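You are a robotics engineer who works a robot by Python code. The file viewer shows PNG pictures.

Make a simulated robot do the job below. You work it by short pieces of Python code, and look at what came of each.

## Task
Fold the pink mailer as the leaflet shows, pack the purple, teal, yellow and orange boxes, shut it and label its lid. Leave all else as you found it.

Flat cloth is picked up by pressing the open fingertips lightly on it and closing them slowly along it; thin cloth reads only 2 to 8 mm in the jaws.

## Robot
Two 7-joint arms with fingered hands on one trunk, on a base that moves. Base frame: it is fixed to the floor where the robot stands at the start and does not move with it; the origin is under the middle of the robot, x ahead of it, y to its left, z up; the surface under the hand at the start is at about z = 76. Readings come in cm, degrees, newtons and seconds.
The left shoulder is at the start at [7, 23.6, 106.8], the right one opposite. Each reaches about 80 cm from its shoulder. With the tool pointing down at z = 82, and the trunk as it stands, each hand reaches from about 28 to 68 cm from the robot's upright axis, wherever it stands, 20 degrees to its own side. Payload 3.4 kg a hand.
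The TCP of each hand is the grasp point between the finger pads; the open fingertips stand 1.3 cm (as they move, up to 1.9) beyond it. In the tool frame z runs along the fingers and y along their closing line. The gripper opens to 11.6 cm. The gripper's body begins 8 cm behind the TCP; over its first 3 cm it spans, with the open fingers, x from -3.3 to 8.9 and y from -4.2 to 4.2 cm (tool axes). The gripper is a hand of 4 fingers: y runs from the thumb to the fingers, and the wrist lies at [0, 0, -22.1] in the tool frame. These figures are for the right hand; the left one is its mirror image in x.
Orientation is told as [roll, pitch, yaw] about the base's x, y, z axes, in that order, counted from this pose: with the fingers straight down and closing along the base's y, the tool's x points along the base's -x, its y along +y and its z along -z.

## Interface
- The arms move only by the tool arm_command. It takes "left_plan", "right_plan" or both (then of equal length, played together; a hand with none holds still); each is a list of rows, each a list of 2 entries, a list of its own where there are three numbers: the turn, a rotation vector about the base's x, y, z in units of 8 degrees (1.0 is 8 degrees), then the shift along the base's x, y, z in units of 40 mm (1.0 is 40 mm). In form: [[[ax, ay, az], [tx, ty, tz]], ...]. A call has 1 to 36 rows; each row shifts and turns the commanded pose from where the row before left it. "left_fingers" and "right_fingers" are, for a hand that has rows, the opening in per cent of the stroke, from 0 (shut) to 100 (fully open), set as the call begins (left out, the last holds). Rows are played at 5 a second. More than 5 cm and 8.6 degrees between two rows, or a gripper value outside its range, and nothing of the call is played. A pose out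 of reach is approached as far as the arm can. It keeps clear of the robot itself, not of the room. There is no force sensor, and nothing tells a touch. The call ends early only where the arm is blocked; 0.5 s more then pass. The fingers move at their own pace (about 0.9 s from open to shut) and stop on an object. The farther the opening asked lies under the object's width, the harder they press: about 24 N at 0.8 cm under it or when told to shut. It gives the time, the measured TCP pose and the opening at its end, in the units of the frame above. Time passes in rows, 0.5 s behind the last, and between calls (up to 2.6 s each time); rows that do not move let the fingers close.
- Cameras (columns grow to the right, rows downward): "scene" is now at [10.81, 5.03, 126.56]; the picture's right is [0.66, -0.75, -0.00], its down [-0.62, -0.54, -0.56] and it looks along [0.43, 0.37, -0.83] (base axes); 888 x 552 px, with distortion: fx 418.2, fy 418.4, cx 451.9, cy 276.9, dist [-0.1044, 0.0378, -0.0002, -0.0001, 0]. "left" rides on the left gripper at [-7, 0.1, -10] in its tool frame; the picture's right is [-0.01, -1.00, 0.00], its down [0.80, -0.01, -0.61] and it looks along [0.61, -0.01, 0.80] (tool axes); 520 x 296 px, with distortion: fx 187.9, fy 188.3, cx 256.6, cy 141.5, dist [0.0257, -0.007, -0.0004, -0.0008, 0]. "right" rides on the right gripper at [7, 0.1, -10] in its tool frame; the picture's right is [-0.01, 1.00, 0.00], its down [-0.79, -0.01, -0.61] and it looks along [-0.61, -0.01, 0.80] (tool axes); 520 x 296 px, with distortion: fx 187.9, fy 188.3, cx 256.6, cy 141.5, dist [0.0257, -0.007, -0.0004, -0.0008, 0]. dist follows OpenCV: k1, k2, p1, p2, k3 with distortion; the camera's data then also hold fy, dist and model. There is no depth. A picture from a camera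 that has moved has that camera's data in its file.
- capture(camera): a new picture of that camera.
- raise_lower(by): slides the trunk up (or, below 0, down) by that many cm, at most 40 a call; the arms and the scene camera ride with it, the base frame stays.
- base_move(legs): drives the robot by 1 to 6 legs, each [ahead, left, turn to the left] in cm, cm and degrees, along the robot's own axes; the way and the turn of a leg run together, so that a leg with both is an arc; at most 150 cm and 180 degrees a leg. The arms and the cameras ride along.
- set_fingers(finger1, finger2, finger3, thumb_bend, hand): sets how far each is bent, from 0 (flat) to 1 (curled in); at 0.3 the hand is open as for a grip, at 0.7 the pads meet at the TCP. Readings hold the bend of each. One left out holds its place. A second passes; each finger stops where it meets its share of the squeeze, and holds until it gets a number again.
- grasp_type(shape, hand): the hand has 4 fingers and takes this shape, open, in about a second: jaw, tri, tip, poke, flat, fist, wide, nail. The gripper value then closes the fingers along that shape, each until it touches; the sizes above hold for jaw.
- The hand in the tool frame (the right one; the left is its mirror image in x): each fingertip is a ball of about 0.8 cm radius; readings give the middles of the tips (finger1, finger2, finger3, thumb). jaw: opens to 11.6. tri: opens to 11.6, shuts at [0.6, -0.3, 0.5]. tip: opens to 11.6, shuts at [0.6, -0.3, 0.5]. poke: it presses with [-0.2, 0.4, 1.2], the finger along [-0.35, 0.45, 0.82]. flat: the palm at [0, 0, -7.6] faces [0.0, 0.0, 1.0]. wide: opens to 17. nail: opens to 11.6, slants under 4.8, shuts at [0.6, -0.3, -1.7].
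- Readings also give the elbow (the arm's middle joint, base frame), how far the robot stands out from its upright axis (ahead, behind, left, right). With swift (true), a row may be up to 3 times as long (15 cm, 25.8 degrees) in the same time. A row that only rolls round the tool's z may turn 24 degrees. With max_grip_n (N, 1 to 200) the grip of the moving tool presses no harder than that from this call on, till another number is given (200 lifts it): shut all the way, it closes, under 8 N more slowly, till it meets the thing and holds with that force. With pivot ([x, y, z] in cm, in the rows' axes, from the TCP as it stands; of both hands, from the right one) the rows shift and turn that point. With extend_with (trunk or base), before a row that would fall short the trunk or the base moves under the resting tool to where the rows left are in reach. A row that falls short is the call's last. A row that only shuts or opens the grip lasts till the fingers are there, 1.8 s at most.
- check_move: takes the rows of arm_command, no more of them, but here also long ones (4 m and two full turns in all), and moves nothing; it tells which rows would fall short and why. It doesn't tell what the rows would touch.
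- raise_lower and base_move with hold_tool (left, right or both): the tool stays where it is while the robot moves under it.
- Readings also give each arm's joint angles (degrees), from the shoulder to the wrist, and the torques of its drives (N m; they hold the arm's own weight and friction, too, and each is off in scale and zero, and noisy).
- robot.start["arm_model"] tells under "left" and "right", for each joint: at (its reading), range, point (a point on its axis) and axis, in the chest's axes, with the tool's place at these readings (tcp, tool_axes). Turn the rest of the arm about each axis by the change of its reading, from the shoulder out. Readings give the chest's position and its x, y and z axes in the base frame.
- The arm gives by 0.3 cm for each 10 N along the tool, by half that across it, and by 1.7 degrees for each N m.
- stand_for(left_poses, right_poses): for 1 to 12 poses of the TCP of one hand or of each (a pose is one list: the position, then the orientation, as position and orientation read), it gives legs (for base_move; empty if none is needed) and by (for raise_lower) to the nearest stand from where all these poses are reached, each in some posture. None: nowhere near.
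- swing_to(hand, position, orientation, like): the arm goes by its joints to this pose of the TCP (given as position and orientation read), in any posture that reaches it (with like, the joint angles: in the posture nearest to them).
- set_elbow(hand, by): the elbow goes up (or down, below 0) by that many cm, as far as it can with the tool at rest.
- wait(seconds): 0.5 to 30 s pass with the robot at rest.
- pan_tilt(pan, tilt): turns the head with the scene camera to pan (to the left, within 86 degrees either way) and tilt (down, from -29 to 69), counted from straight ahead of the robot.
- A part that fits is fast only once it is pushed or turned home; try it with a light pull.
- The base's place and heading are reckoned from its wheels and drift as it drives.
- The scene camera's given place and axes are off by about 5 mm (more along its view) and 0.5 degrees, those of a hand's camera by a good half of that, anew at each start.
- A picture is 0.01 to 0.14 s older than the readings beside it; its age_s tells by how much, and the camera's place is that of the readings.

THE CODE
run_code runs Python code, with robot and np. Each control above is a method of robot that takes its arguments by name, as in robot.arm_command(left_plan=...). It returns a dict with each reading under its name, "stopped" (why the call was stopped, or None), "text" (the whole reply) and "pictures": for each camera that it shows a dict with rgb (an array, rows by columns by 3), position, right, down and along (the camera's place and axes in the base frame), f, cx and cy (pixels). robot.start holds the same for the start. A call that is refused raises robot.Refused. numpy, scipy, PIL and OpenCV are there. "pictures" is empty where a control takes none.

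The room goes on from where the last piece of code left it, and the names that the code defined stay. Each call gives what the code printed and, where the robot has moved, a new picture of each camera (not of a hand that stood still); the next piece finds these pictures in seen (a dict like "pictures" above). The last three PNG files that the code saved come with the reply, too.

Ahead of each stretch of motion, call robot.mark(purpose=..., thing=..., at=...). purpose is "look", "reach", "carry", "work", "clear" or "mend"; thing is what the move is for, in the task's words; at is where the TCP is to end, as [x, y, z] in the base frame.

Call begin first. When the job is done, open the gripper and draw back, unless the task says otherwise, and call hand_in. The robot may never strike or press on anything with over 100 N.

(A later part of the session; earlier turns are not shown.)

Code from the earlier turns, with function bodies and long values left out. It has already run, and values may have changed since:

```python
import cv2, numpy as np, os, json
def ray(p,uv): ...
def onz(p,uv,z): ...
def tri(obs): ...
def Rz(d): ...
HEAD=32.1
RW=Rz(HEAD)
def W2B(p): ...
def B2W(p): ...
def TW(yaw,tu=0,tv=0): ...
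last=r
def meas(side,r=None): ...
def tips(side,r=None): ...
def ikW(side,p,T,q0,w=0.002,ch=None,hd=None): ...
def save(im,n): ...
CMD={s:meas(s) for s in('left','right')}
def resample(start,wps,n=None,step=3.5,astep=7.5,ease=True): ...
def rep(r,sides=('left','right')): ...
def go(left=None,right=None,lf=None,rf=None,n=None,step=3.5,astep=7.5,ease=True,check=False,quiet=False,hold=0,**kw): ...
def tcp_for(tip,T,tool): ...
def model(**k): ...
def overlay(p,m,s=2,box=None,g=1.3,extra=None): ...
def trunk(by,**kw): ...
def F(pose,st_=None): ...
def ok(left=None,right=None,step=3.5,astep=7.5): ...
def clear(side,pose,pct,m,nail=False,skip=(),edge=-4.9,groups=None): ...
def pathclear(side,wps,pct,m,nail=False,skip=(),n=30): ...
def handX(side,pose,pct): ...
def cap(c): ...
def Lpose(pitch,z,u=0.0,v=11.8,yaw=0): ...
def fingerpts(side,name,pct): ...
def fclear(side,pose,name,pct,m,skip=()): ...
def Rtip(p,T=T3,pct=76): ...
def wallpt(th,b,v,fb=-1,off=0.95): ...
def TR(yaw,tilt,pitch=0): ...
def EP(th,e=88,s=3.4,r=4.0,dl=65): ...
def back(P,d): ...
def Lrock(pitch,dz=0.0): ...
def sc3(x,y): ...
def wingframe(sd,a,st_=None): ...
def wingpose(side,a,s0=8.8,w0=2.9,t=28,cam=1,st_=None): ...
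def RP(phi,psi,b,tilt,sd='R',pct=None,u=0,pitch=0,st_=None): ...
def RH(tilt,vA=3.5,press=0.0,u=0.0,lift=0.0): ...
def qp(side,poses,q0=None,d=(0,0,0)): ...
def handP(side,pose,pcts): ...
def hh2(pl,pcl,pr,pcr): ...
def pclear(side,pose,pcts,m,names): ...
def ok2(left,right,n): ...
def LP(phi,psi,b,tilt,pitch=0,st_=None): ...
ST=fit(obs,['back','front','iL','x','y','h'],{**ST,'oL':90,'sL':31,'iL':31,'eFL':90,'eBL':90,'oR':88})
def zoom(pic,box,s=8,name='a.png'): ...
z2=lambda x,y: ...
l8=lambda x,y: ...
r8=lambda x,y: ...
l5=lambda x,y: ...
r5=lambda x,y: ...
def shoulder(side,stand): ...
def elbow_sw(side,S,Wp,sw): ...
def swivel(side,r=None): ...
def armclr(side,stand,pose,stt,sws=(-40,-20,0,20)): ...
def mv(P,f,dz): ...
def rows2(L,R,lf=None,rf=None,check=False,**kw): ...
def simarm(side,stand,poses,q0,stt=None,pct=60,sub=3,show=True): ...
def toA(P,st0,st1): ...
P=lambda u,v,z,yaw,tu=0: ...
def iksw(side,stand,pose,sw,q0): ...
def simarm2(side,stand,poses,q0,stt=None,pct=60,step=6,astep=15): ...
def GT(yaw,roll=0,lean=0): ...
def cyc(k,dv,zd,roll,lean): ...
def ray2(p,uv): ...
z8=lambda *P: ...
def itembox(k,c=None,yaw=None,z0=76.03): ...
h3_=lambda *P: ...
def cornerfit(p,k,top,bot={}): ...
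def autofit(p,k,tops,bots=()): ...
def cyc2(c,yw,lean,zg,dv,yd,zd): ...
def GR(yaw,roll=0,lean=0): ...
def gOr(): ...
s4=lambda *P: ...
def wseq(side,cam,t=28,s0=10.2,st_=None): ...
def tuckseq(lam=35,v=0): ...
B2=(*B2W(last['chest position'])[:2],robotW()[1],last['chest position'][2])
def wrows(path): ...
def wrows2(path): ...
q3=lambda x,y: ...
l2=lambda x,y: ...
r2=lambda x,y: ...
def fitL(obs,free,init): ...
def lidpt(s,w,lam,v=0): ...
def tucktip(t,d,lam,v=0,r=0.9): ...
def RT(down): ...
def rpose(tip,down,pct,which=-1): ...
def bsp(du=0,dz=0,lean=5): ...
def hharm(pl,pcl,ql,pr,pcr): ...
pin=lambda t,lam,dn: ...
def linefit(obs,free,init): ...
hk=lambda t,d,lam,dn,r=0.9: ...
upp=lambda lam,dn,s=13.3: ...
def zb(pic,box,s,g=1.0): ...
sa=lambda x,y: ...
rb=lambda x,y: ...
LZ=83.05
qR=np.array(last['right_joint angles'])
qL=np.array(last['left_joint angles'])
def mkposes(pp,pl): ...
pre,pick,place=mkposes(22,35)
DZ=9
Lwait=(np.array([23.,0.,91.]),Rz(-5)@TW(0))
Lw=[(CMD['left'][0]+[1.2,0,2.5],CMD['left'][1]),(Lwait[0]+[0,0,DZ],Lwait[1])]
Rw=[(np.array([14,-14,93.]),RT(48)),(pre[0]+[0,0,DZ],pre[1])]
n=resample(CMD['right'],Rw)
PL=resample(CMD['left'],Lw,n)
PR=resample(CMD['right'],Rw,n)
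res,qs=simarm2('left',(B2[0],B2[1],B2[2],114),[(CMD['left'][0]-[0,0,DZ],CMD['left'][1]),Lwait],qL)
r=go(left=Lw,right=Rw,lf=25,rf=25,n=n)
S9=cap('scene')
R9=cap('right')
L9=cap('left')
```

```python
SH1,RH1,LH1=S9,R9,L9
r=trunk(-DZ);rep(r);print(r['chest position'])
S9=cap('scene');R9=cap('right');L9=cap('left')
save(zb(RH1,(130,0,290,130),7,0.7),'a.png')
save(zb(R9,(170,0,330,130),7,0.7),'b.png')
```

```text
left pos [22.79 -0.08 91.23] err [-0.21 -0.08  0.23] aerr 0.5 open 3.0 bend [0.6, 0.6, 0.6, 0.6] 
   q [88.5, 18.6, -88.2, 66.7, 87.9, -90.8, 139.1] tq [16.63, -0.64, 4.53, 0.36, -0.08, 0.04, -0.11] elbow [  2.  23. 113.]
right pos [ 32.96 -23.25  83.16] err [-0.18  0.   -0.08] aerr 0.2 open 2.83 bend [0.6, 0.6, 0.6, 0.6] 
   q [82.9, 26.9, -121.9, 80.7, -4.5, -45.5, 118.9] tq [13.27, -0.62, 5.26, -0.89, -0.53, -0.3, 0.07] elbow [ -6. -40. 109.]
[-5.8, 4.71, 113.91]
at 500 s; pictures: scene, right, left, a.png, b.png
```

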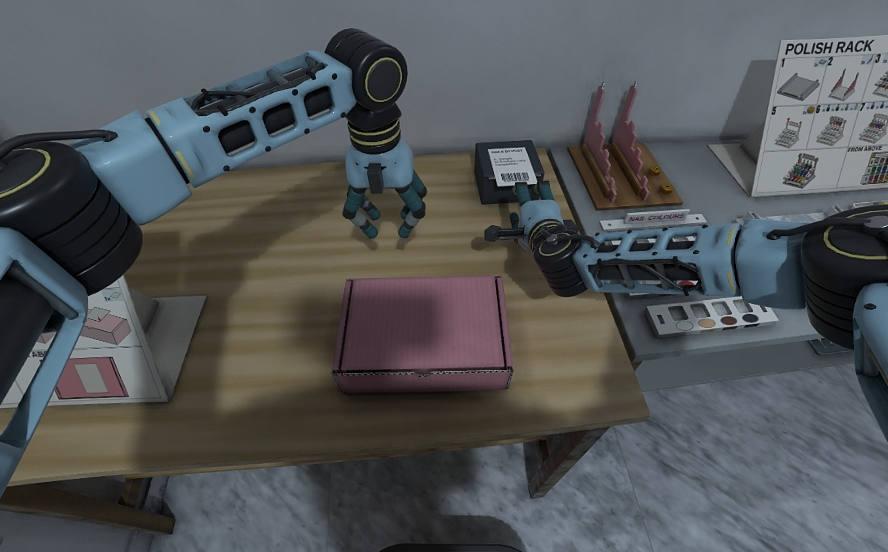

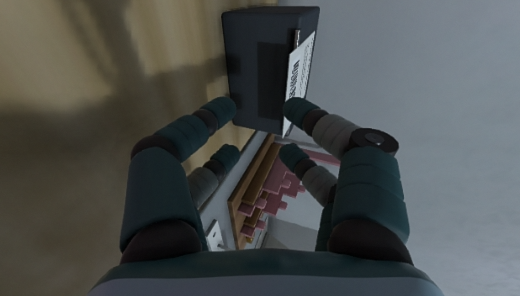

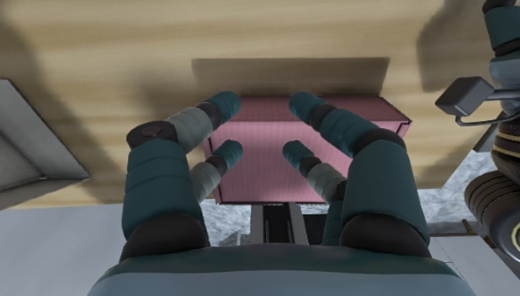

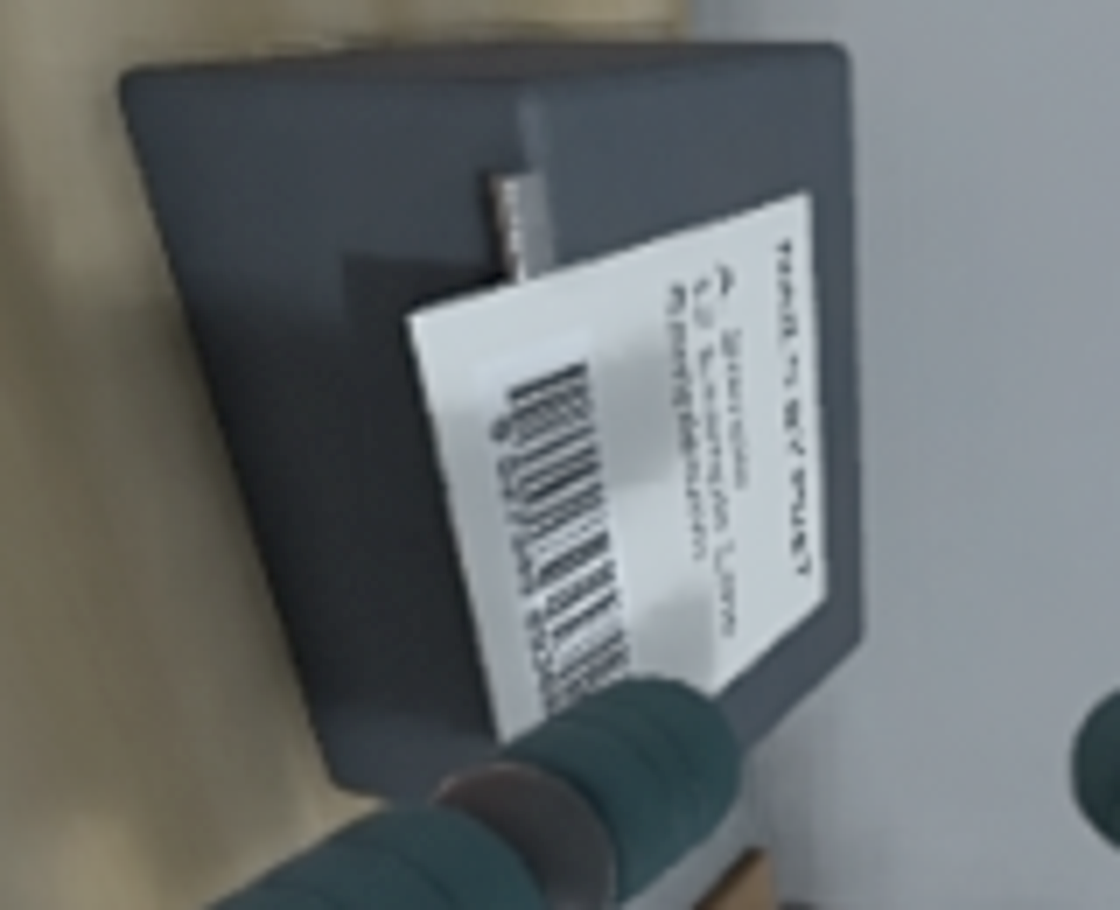

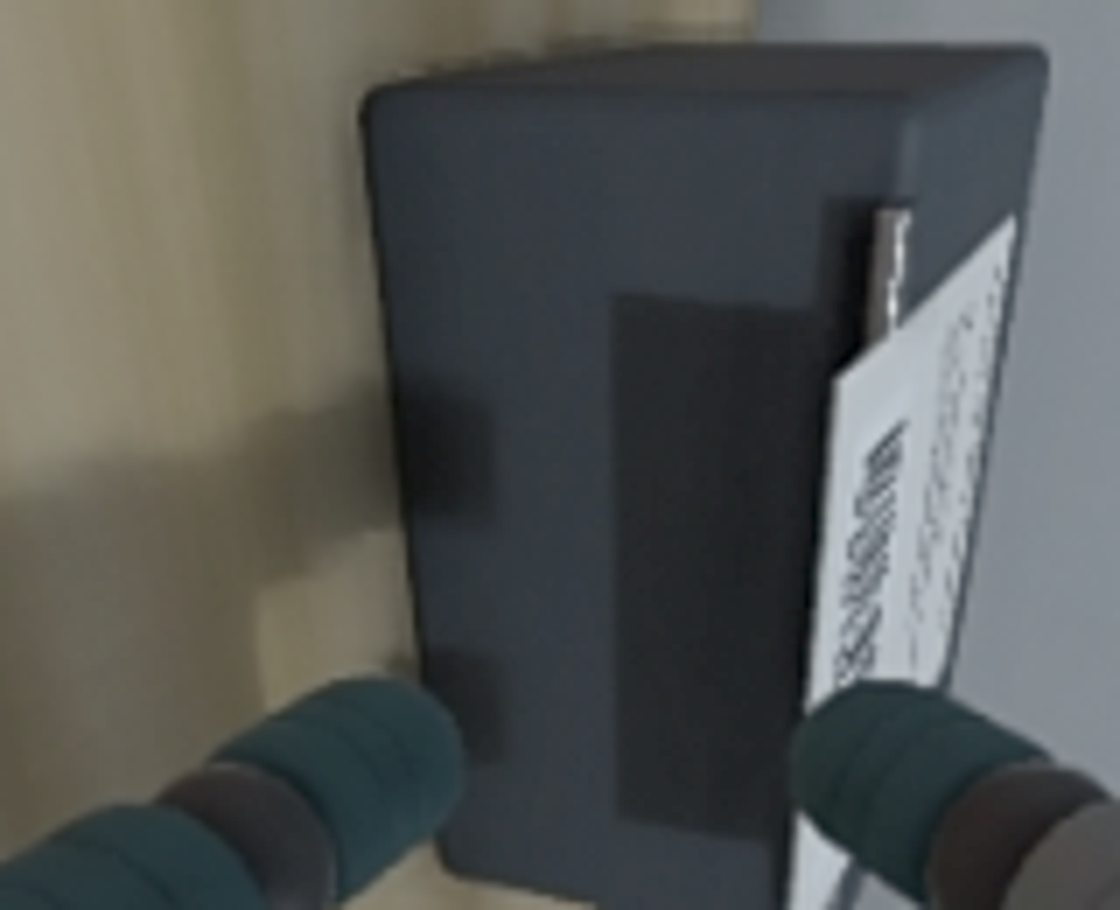

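```python
fa=lambda x,y:(130+x/7-0.5,y/7-0.5);fb=lambda x,y:(170+x/7-0.5,y/7-0.5)
for k,(a,b) in {'FL':((406,316),(835,377)),'BL':((808,192),(1015,214)),'barL':((500,178),(880,209)),'topBL':((846,45),(1046,47)),'botFL':((120,78),(362,95))}.items():
    X,e=tri([(RH1,fa(*a)),(R9,fb(*b))]);print(k,B2W(X).round(2),np.round(e,2))
print('BR',B2W(onz(RH1,fa(828,598),83.2)).round(2),'edge',B2W(onz(RH1,fa(497,738),83.2)).round(2))
m=model(**ST)
save(overlay(S9,m,4,(310,250,540,410)),'a.png')
save(zb(S9,(310,250,540,410),4,0.7),'b.png')
save(zb(LH1,(200,60,390,180),6,0.7),'c.png')
```

```text
FL [ 38.28 -19.15  83.32] [0.48 0.54]
BL [ 49.76 -19.07  83.37] [0.45 0.47]
barL [ 41.02 -18.01  83.02] [0.57 0.63]
topBL [ 52.22 -16.98  83.13] [0.38 0.39]
botFL [ 41.76 -17.11  76.06] [0.68 0.72]
BR [ 50.26 -26.83  83.2 ] edge [ 38.44 -24.81  83.2 ]
at 500 s; pictures: a.png, b.png, c.png
```

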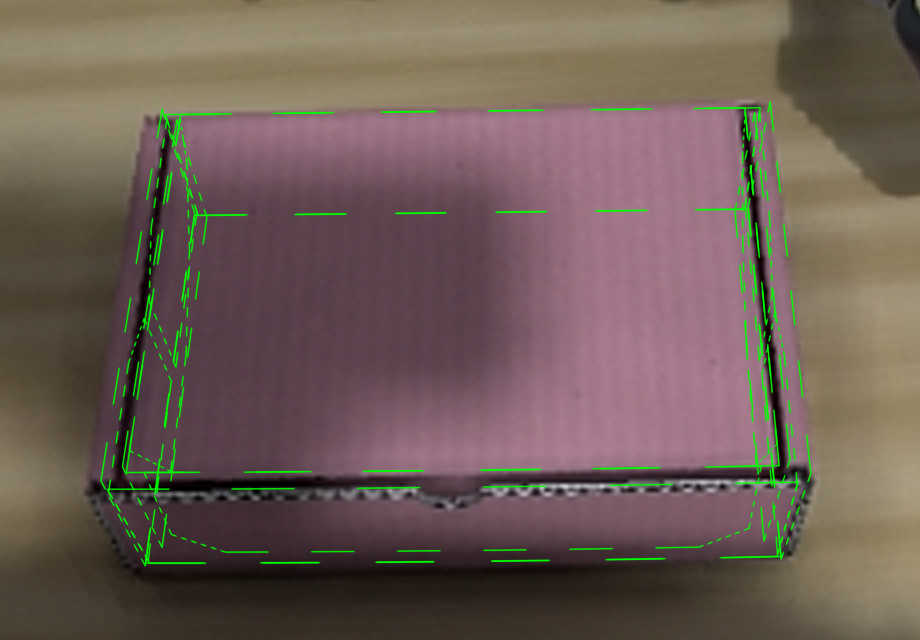

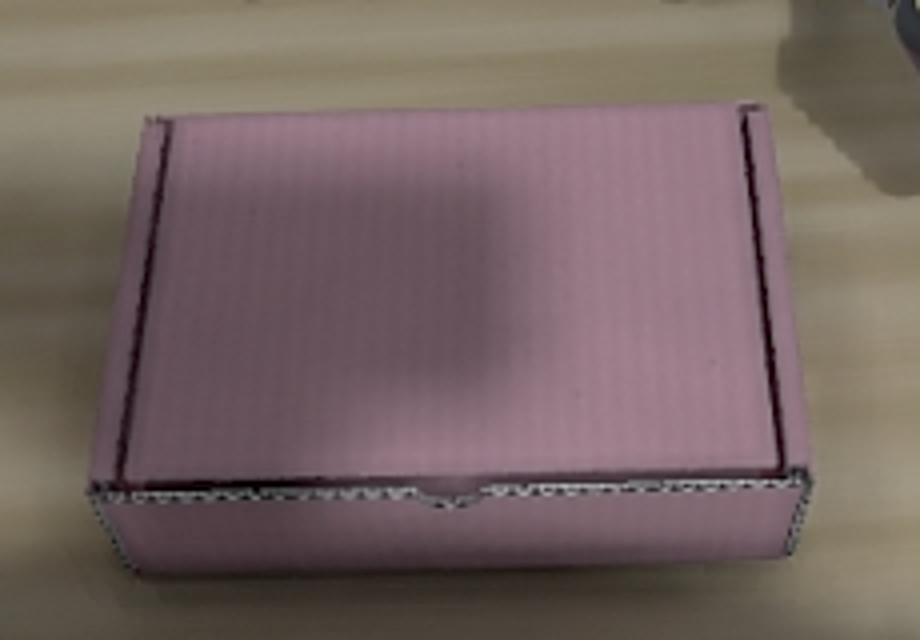

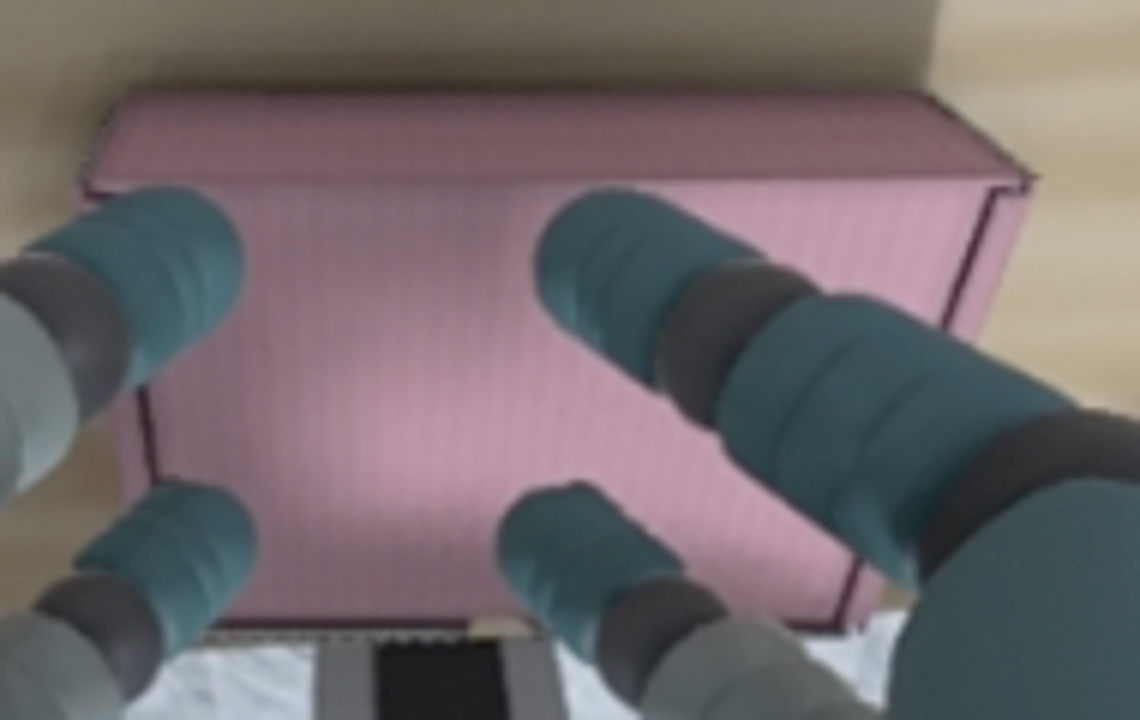

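```python
ga=lambda x,y:(310+x/4-0.5,250+y/4-0.5)
C=np.array([B2W(onz(S9,ga(*p),z)) for p,z in(((171,117),83.3),((741,103),83.3),((783,467),83.0),((124,479),83.0))])
print(C.round(2),C.mean(0).round(2),np.degrees(np.arctan2(C[1,0]-C[0,0],C[0,1]-C[1,1])),np.degrees(np.arctan2(C[2,0]-C[3,0],C[3,1]-C[2,1])))
gc=lambda x,y:(200+x/6-0.5,60+y/6-0.5)
for p,z in(((990,182),83.3),((835,620),83.0),((1035,178),83.2),((80,183),83.2)): print(B2W(onz(LH1,gc(*p),z)).round(2))
TP=RT(22)
pick=(tcp_for([39.95,-23.05,83.35],TP,[0,0,0.5]),TP)
if ok(right=[pick]):
    robot.mark(purpose='reach',thing='label',at=W2B(pick[0]).round(1).tolist())
    r=go(right=[pick],n=5)
    print(tips('right').round(2))
    S9=cap('scene');R9=cap('right')
    save(zb(R9,(130,0,390,200),4,0.7),'a.png');save(zb(S9,(460,125,560,225),9,0.7),'b.png')
```

```text
[[ 19.34   6.72  83.3 ]
 [ 17.78 -15.25  83.3 ]
 [  2.6  -14.2   83.  ]
 [  4.33   7.75  83.  ]] [11.02 -3.75 83.15] -4.067587152920475 -4.519219131727438
[ 17.94 -15.24  83.3 ]
[  2.9  -14.43  83.  ]
[ 17.91 -16.35  83.2 ]
[19.58  7.03 83.2 ]
right pos [ 39.22 -22.93  83.23] err [-0.27  0.12 -0.31] aerr 0.2 open 2.83 bend [0.6, 0.6, 0.6, 0.6] 
   q [79.3, 16.8, -118.7, 58.1, -0.6, -33.1, 115.8] tq [14.58, -0.91, 4.76, -1.45, -0.41, -0.38, 0.07] elbow [ -4. -36. 108.]
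[[ 40.46 -21.01  85.13]
 [ 40.57 -24.77  85.06]
 [ 38.79 -24.86  80.99]
 [ 38.85 -20.97  80.95]]
at 502 s; pictures: scene, right, a.png, b.png
```

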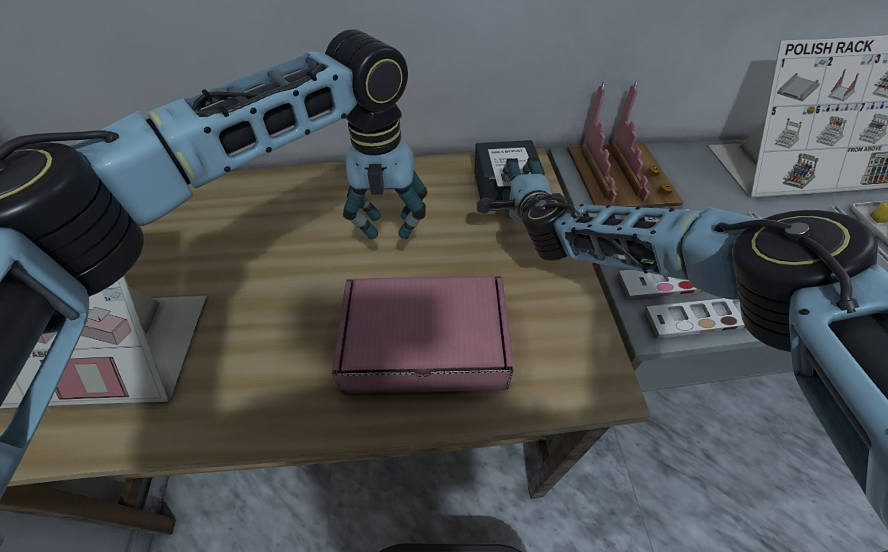

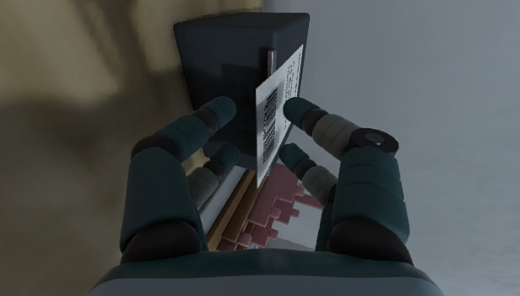

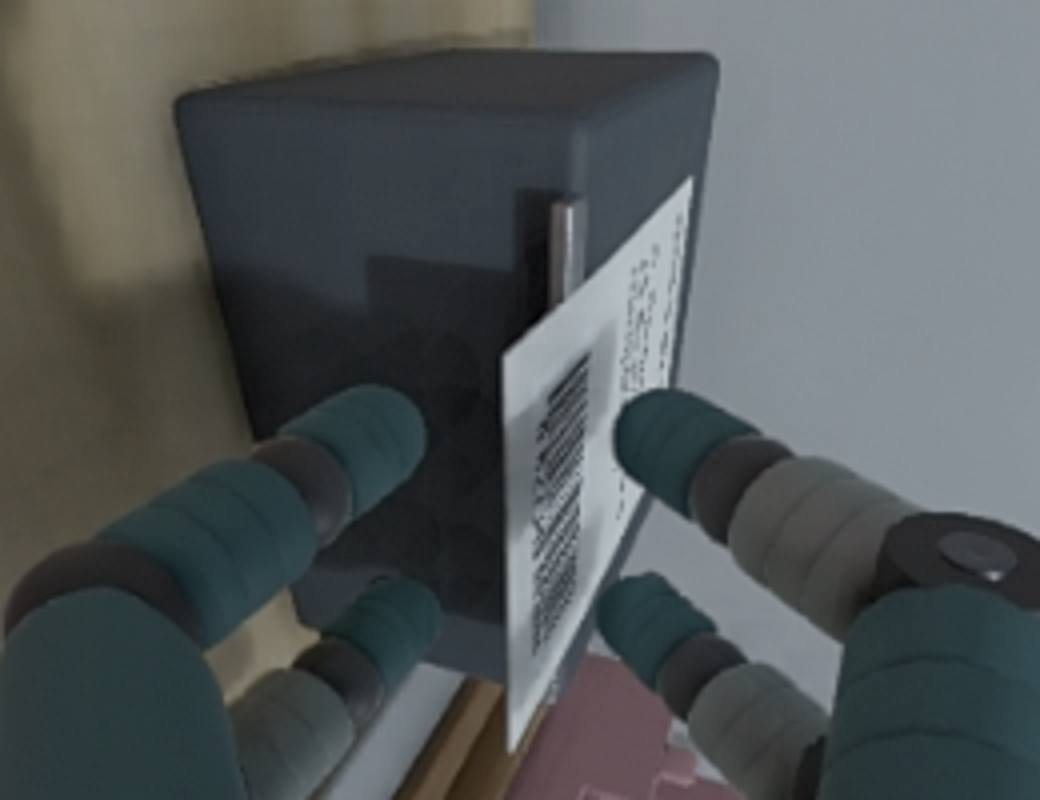

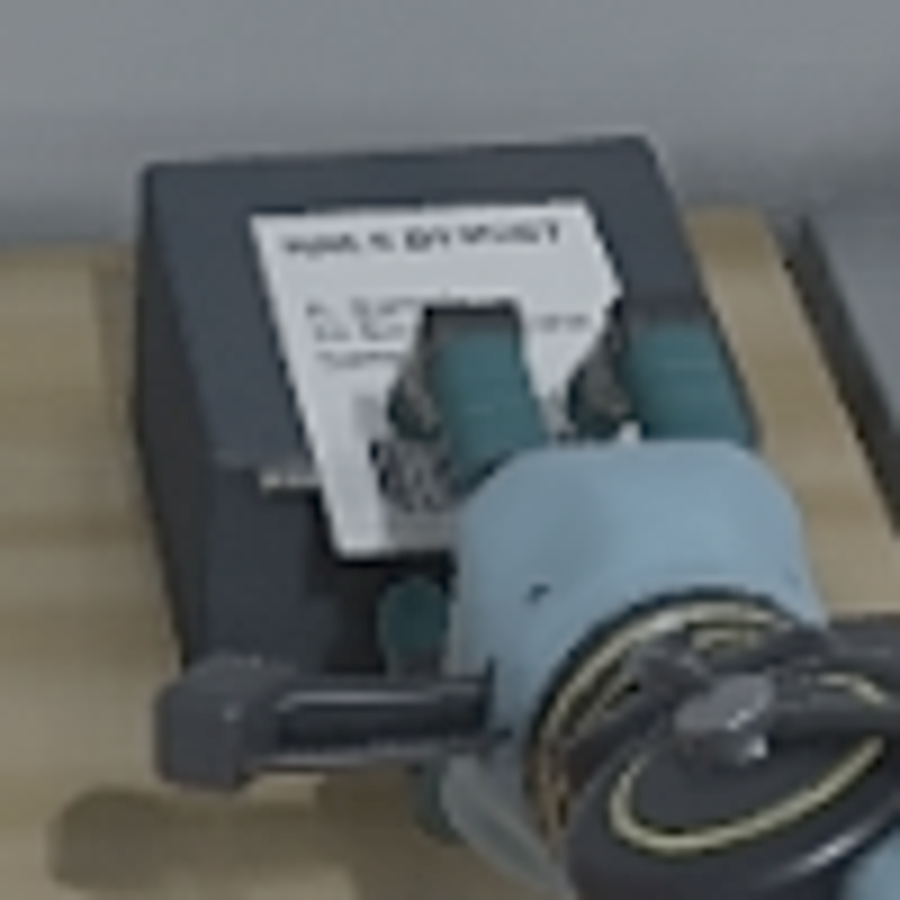

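```python
RP0=R9;rb0=last
p2=(pick[0]+[0.2,0,0.2],pick[1])
r=go(right=[p2],n=1,hold=3,rf=0,max_grip_n=8)
print(tips('right').round(2),r['right_fingertips'])
S9=cap('scene');R9=cap('right')
save(zb(R9,(130,0,390,200),4,0.7),'a.png');save(zb(S9,(460,125,560,225),9,0.7),'b.png')
```

```text
right pos [ 39.51 -23.02  83.51] err [-0.18  0.03 -0.23] aerr 0.2 open 0.0 bend [0.68, 0.68, 0.7, 0.7] 
   q [81.2, 16.1, -121.3, 57.9, 0.9, -32.7, 117.2] tq [14.18, -0.42, 4.4, -1.79, -0.36, -0.33, 0.05] elbow [ -4. -35. 108.]
[[ 40.39 -21.14  84.35]
 [ 40.38 -24.9   84.28]
 [ 39.57 -24.95  82.5 ]
 [ 39.8  -21.12  82.88]] [[1.88, 1.11, 0.5], [-1.88, 1.04, 0.52], [-1.93, -0.91, 0.44], [1.9, -0.47, 0.51]]
at 503 s; pictures: scene, right, a.png, b.png
```

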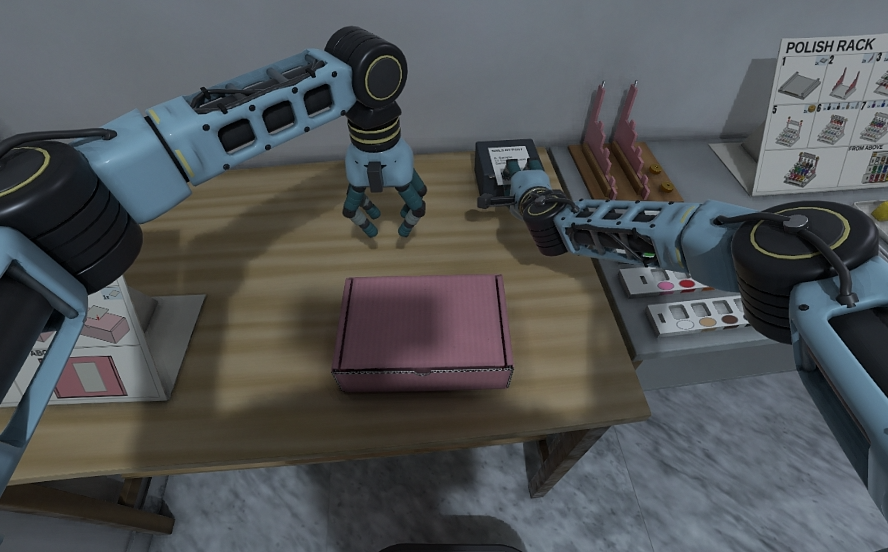

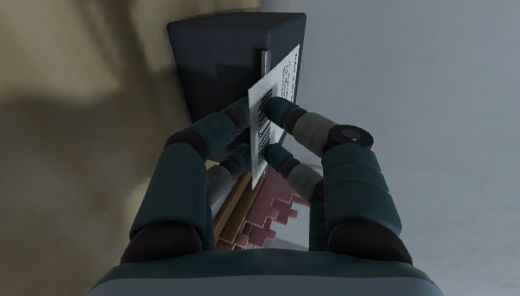

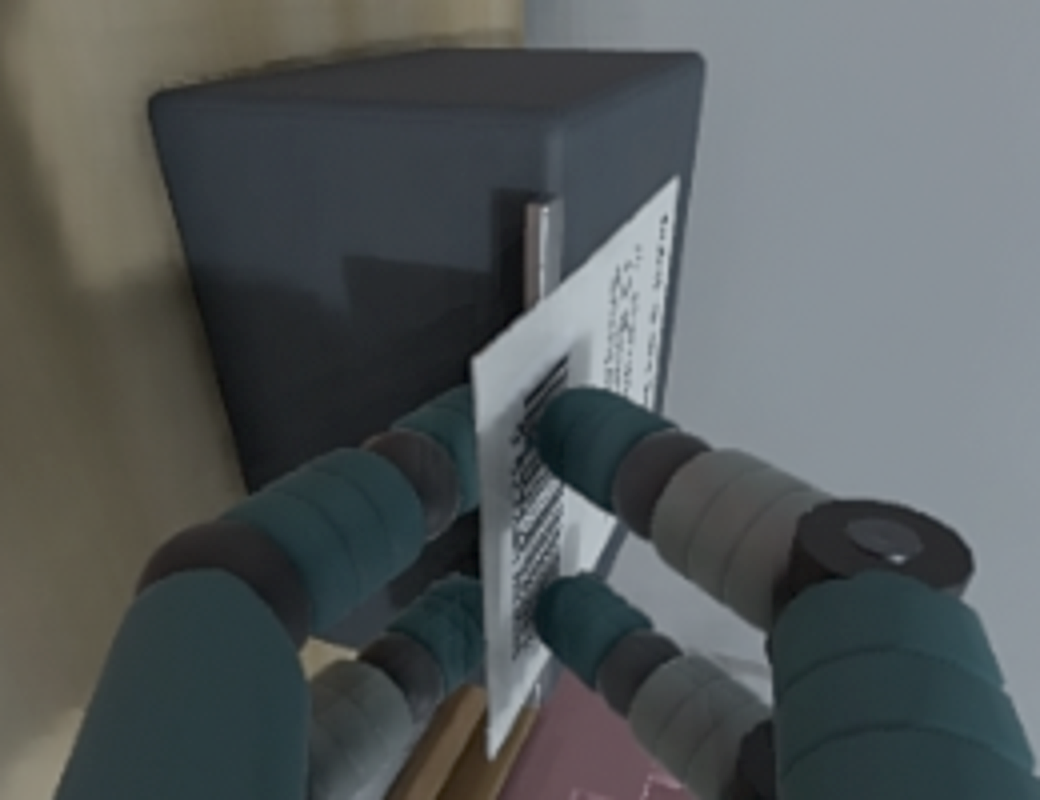

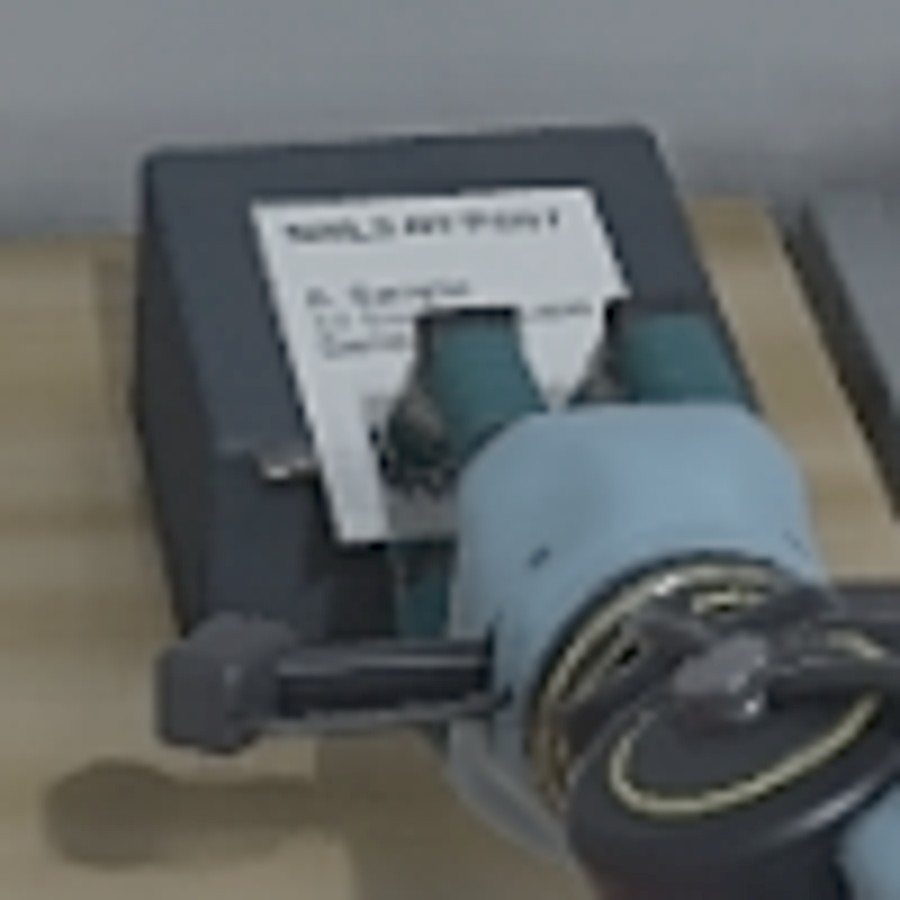

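```python
lift=(CMD['right'][0]+[-2.5,0,7.5],CMD['right'][1])
w=[(CMD['right'][0]+[-0.3,0,2.5],CMD['right'][1]),lift]
if ok(right=w):
    robot.mark(purpose='carry',thing='label',at=W2B(place[0]).round(1).tolist())
    r=go(right=w,n=6)
    print(r['right_fingertips'],r['chest position'])
    S9=cap('scene');R9=cap('right')
    save(zb(R9,(130,0,390,200),4,0.7),'a.png');save(zb(S9,(460,110,580,225),8,0.7),'b.png')
```

```text
right pos [ 37.04 -23.02  91.23] err [-0.15  0.03 -0.01] aerr 0.2 open 0.0 bend [0.7, 0.71, 0.72, 0.7] 
   q [93.6, 25.6, -121.4, 79.0, 10.9, -40.2, 108.6] tq [14.98, -0.03, 5.58, -1.04, -0.43, -0.15, -0.03] elbow [ -5. -40. 114.]
[[1.86, 0.7, 0.37], [-1.91, 0.72, 0.44], [-1.92, -0.54, 0.28], [1.87, -0.42, 0.37]] [-5.78, 4.66, 113.7]
at 505 s; pictures: scene, right, a.png, b.png
```

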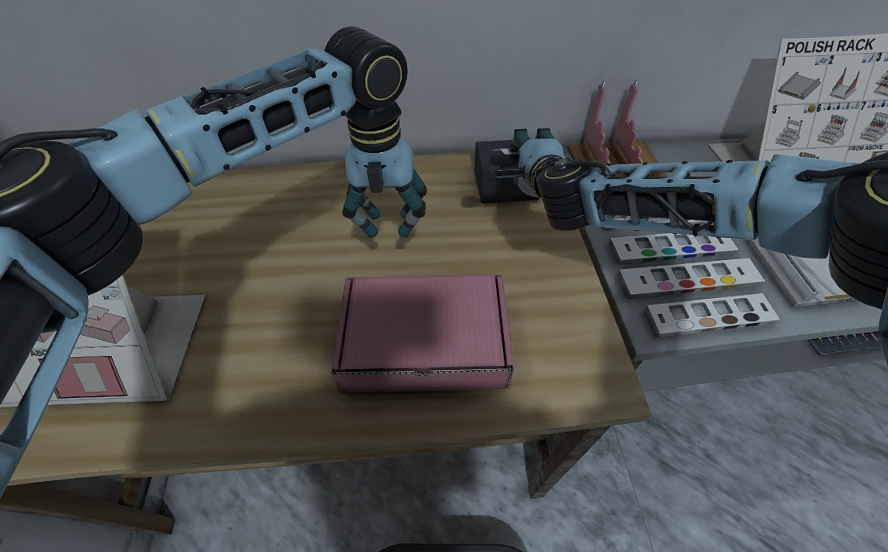

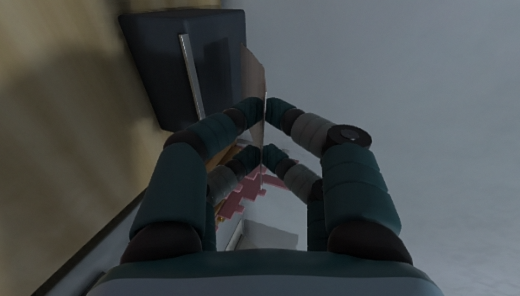

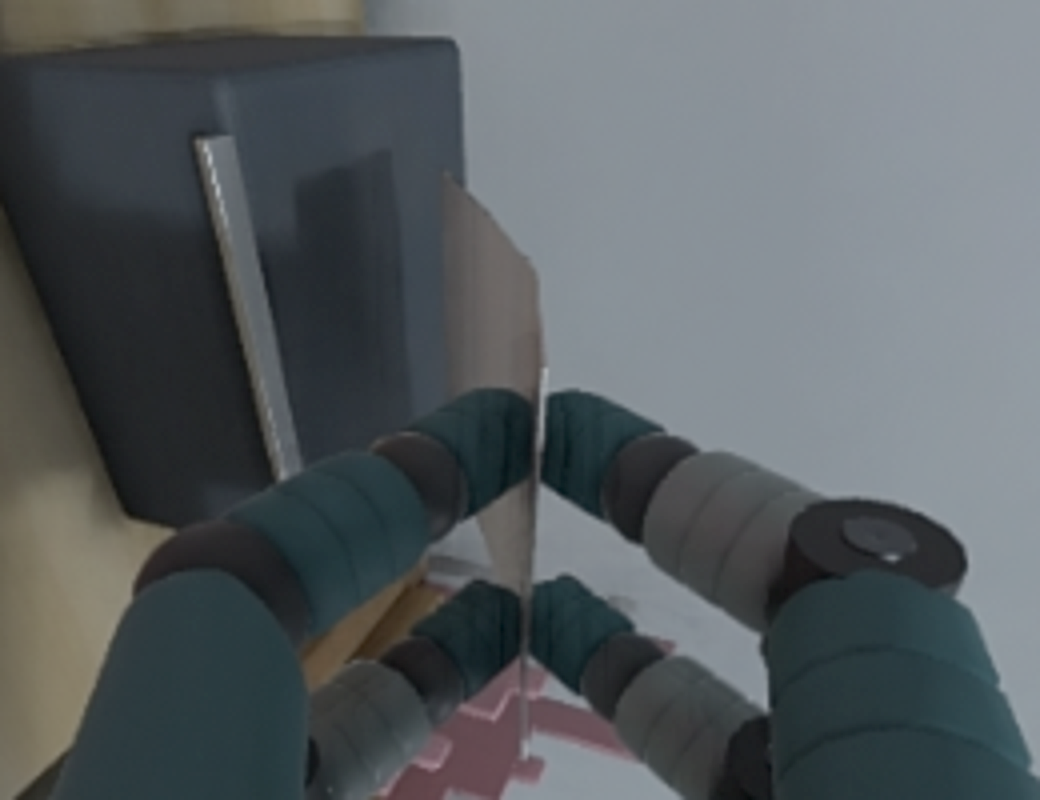

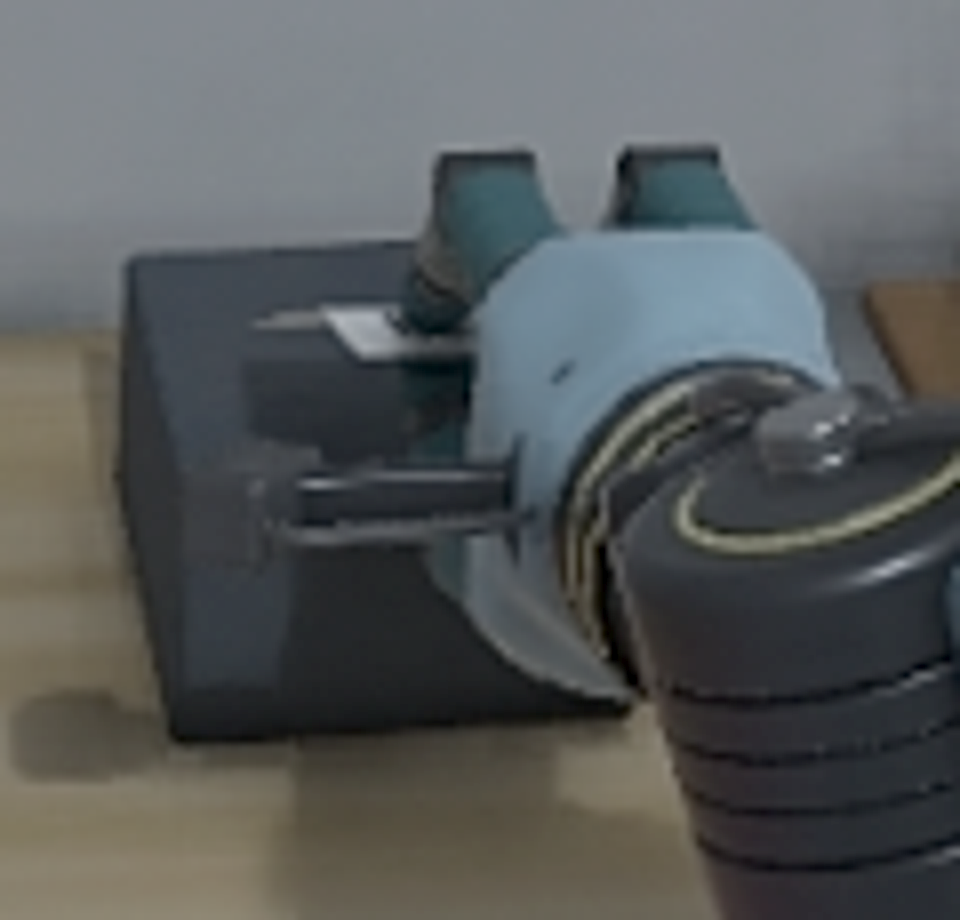

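```python
ha=lambda x,y:(130+x/4-0.5,y/4-0.5);hb=lambda x,y:(460+x/8-0.5,110+y/8-0.5)
pm,Tm=meas('right')
for k,(a,b) in {'far':((445,171),(252,326)),'kink':((536,266),(322,308)),'near':((546,367),(360,359))}.items():
    X,e=tri([(R9,ha(*a)),(S9,hb(*b))]);print(k,B2W(X).round(2),np.round(e,2),'tool',((B2W(X)-pm)@Tm).round(2))
def ontoolx(pic,uv,x,pose):
    d=RW.T@ray(pic,uv)[0];o=B2W(pic['position']);o=(o-pose[0])@pose[1];d=d@pose[1];return o+d*(x-o[0])/d[0]
save(zb(R9,(225,30,285,110),12,0.8),'a.png')
for a in((445,171),(468,192),(500,228),(528,256),(536,266),(543,320),(546,367)):
    t=ontoolx(R9,ha(*a),3.85,(pm,Tm));print(a,t.round(2),(pm+Tm@t).round(2))
print(ontoolx(R9,ha(526,755),-3.95,(pm,Tm)).round(2))
```

```text
far [ 46.34 -19.27  85.53] [1.53 0.67] tool [ 3.76 -1.76 10.76]
kink [ 40.28 -19.47  90.2 ] [1.55 0.54] tool [3.55 0.27 3.39]
near [ 35.91 -19.3   91.97] [1.64 0.43] tool [ 3.71  0.26 -1.33]
(445, 171) [ 3.85 -1.65  9.45] [ 45.17 -19.18  86.12]
(468, 192) [ 3.85 -1.03  7.2 ] [ 43.32 -19.17  87.55]
(500, 228) [ 3.85 -0.36  4.26] [ 40.85 -19.17  89.28]
(528, 256) [3.85 0.09 2.52] [ 39.41 -19.17  90.36]
(536, 266) [3.85 0.2  1.98] [ 38.95 -19.17  90.66]
(543, 320) [ 3.85  0.22 -0.34] [ 36.81 -19.17  91.56]
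(546, 367) [ 3.85  0.2  -1.82] [ 35.43 -19.17  92.1 ]
[-3.95  0.02 -0.87]
at 505 s; pictures: a.png
```

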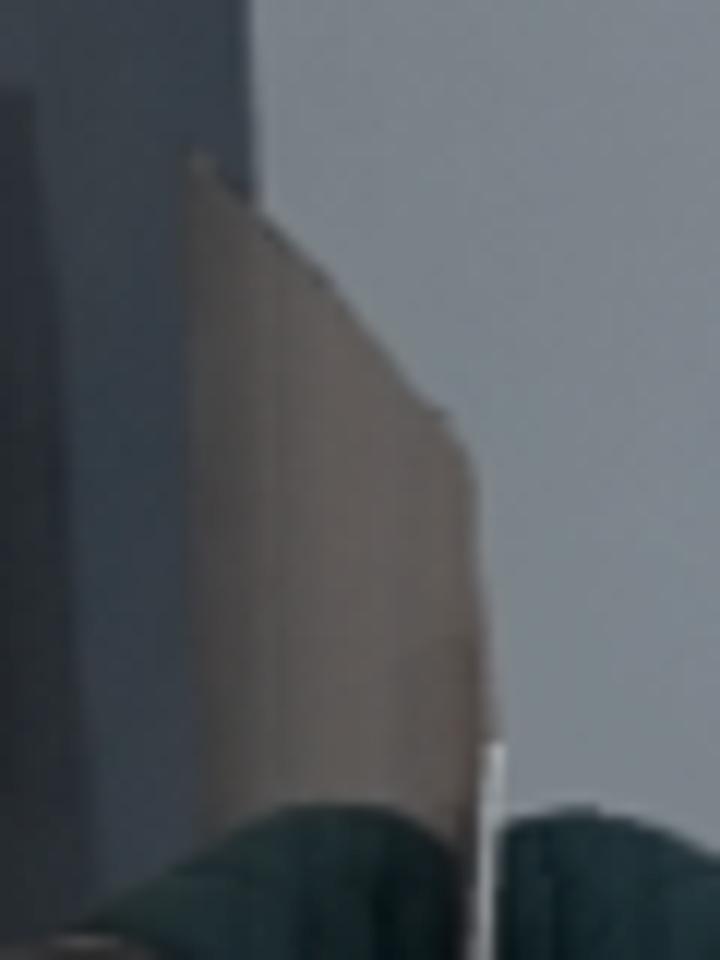

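```python
LS=dict(x=11.05,y=-3.8,h=-4.3)
PQ=28;TQ=RT(PQ)
def rp(u,z,v=-1.9,pit=None):
    T=RT(pit or PQ);return F((tcp_for([u,v,z],T,[-0.1,0.1,0.4]),T),LS)
far_t=np.array([-0.1,-1.7,10.3]);d=TQ@(far_t-[-0.1,0.1,0.4]);print('far edge from pinch',d.round(2))
hover=rp(5.9-d[0],83.3-d[2]+1.3);lay=rp(-3.75,85.3)
w=[(np.array([15,-15,92.5]),Rz(-3)@RT(26)),(hover[0]+[0.5,-2,1.0],hover[1]),hover]
st=(B2[0],B2[1],B2[2],113.8)
res,qs=simarm2('right',st,[CMD['right']]+w+[lay,(lay[0]+[-3.5,0,0.5],lay[1])],np.array(last['right_joint angles']));print(res,qs[-1].round())
def labpts(pose):
    t=np.array([[x,y,z] for x in(-4,-0.1,3.85) for y,z in((0.1,-1.35),(0.1,2.6),(-0.7,6.5),(-1.7,10.3))]);return pose[0]+t@pose[1].T
XL,aL=handX('left',CMD['left'],25)
PR=resample(CMD['right'],w,20,ease=False)
print('label-left',min((np.linalg.norm(labpts(p)[:,None]-XL[None],axis=2)-aL).min() for p in PR).round(1),'low',min(labpts(p)[:,2].min() for p in PR).round(1),'hands',min(hharm(CMD['left'],25,np.array(last['left_joint angles']),p,0) for p in PR))
print(hover[0],lay[0],clear('right',lay,0,model(**ST)))
good=ok(right=w+[lay,(lay[0]+[-3.5,0,0.5],lay[1])]);print(good)
if good and res['marg']>2:
    robot.mark(purpose='carry',thing='label',at=W2B(lay[0]).round(1).tolist())
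    r=go(right=w,step=3.0)
    S9=cap('scene');R9=cap('right');L9=cap('left')
    save(zb(R9,(130,0,390,200),4,0.7),'a.png');save(zb(S9,(330,250,520,400),5,0.7),'b.png');save(zb(L9,(170,70,430,230),4,0.7),'c.png')
```

```text
far edge from pinch [ 7.9  -0.   -6.24]
{'err': 0.0, 'leaf': 39.8, 'lid': 12.5, 'marg': 4.8, 'dq': 15.9, 'q2': 31.3, 'q4': 76.8} [  80.    1. -121.  123.   15. -110.  127.]
label-left 5.4 low 84.6 hands 5.8
[ 8.53 -5.42 90.94] [ 6.78 -5.28 85.4 ] {'tip+': (1.8, 'lid'), 'mid+': (2.6, 'lid'), 'prox+': (5.9, 'lid'), 'tip-': (0.4, 'lid'), 'mid-': (0.2, 'lid'), 'prox-': (1.4, 'front'), 'body': (5.2, 'front'), 'wrist': (14.1, 'front'), 'cam': (7.4, 'front')}
True
right pos [ 8.39 -5.41 90.78] err [-0.14  0.   -0.16] aerr 0.3 open 0.0 bend [0.7, 0.71, 0.72, 0.7] 
   q [88.1, 7.3, -114.1, 123.6, 20.5, -103.9, 120.5] tq [9.37, -0.07, 5.02, 0.66, -0.7, -0.31, 0.04] elbow [ -3. -31. 112.]
at 509 s; pictures: scene, right, a.png, b.png, c.png
```

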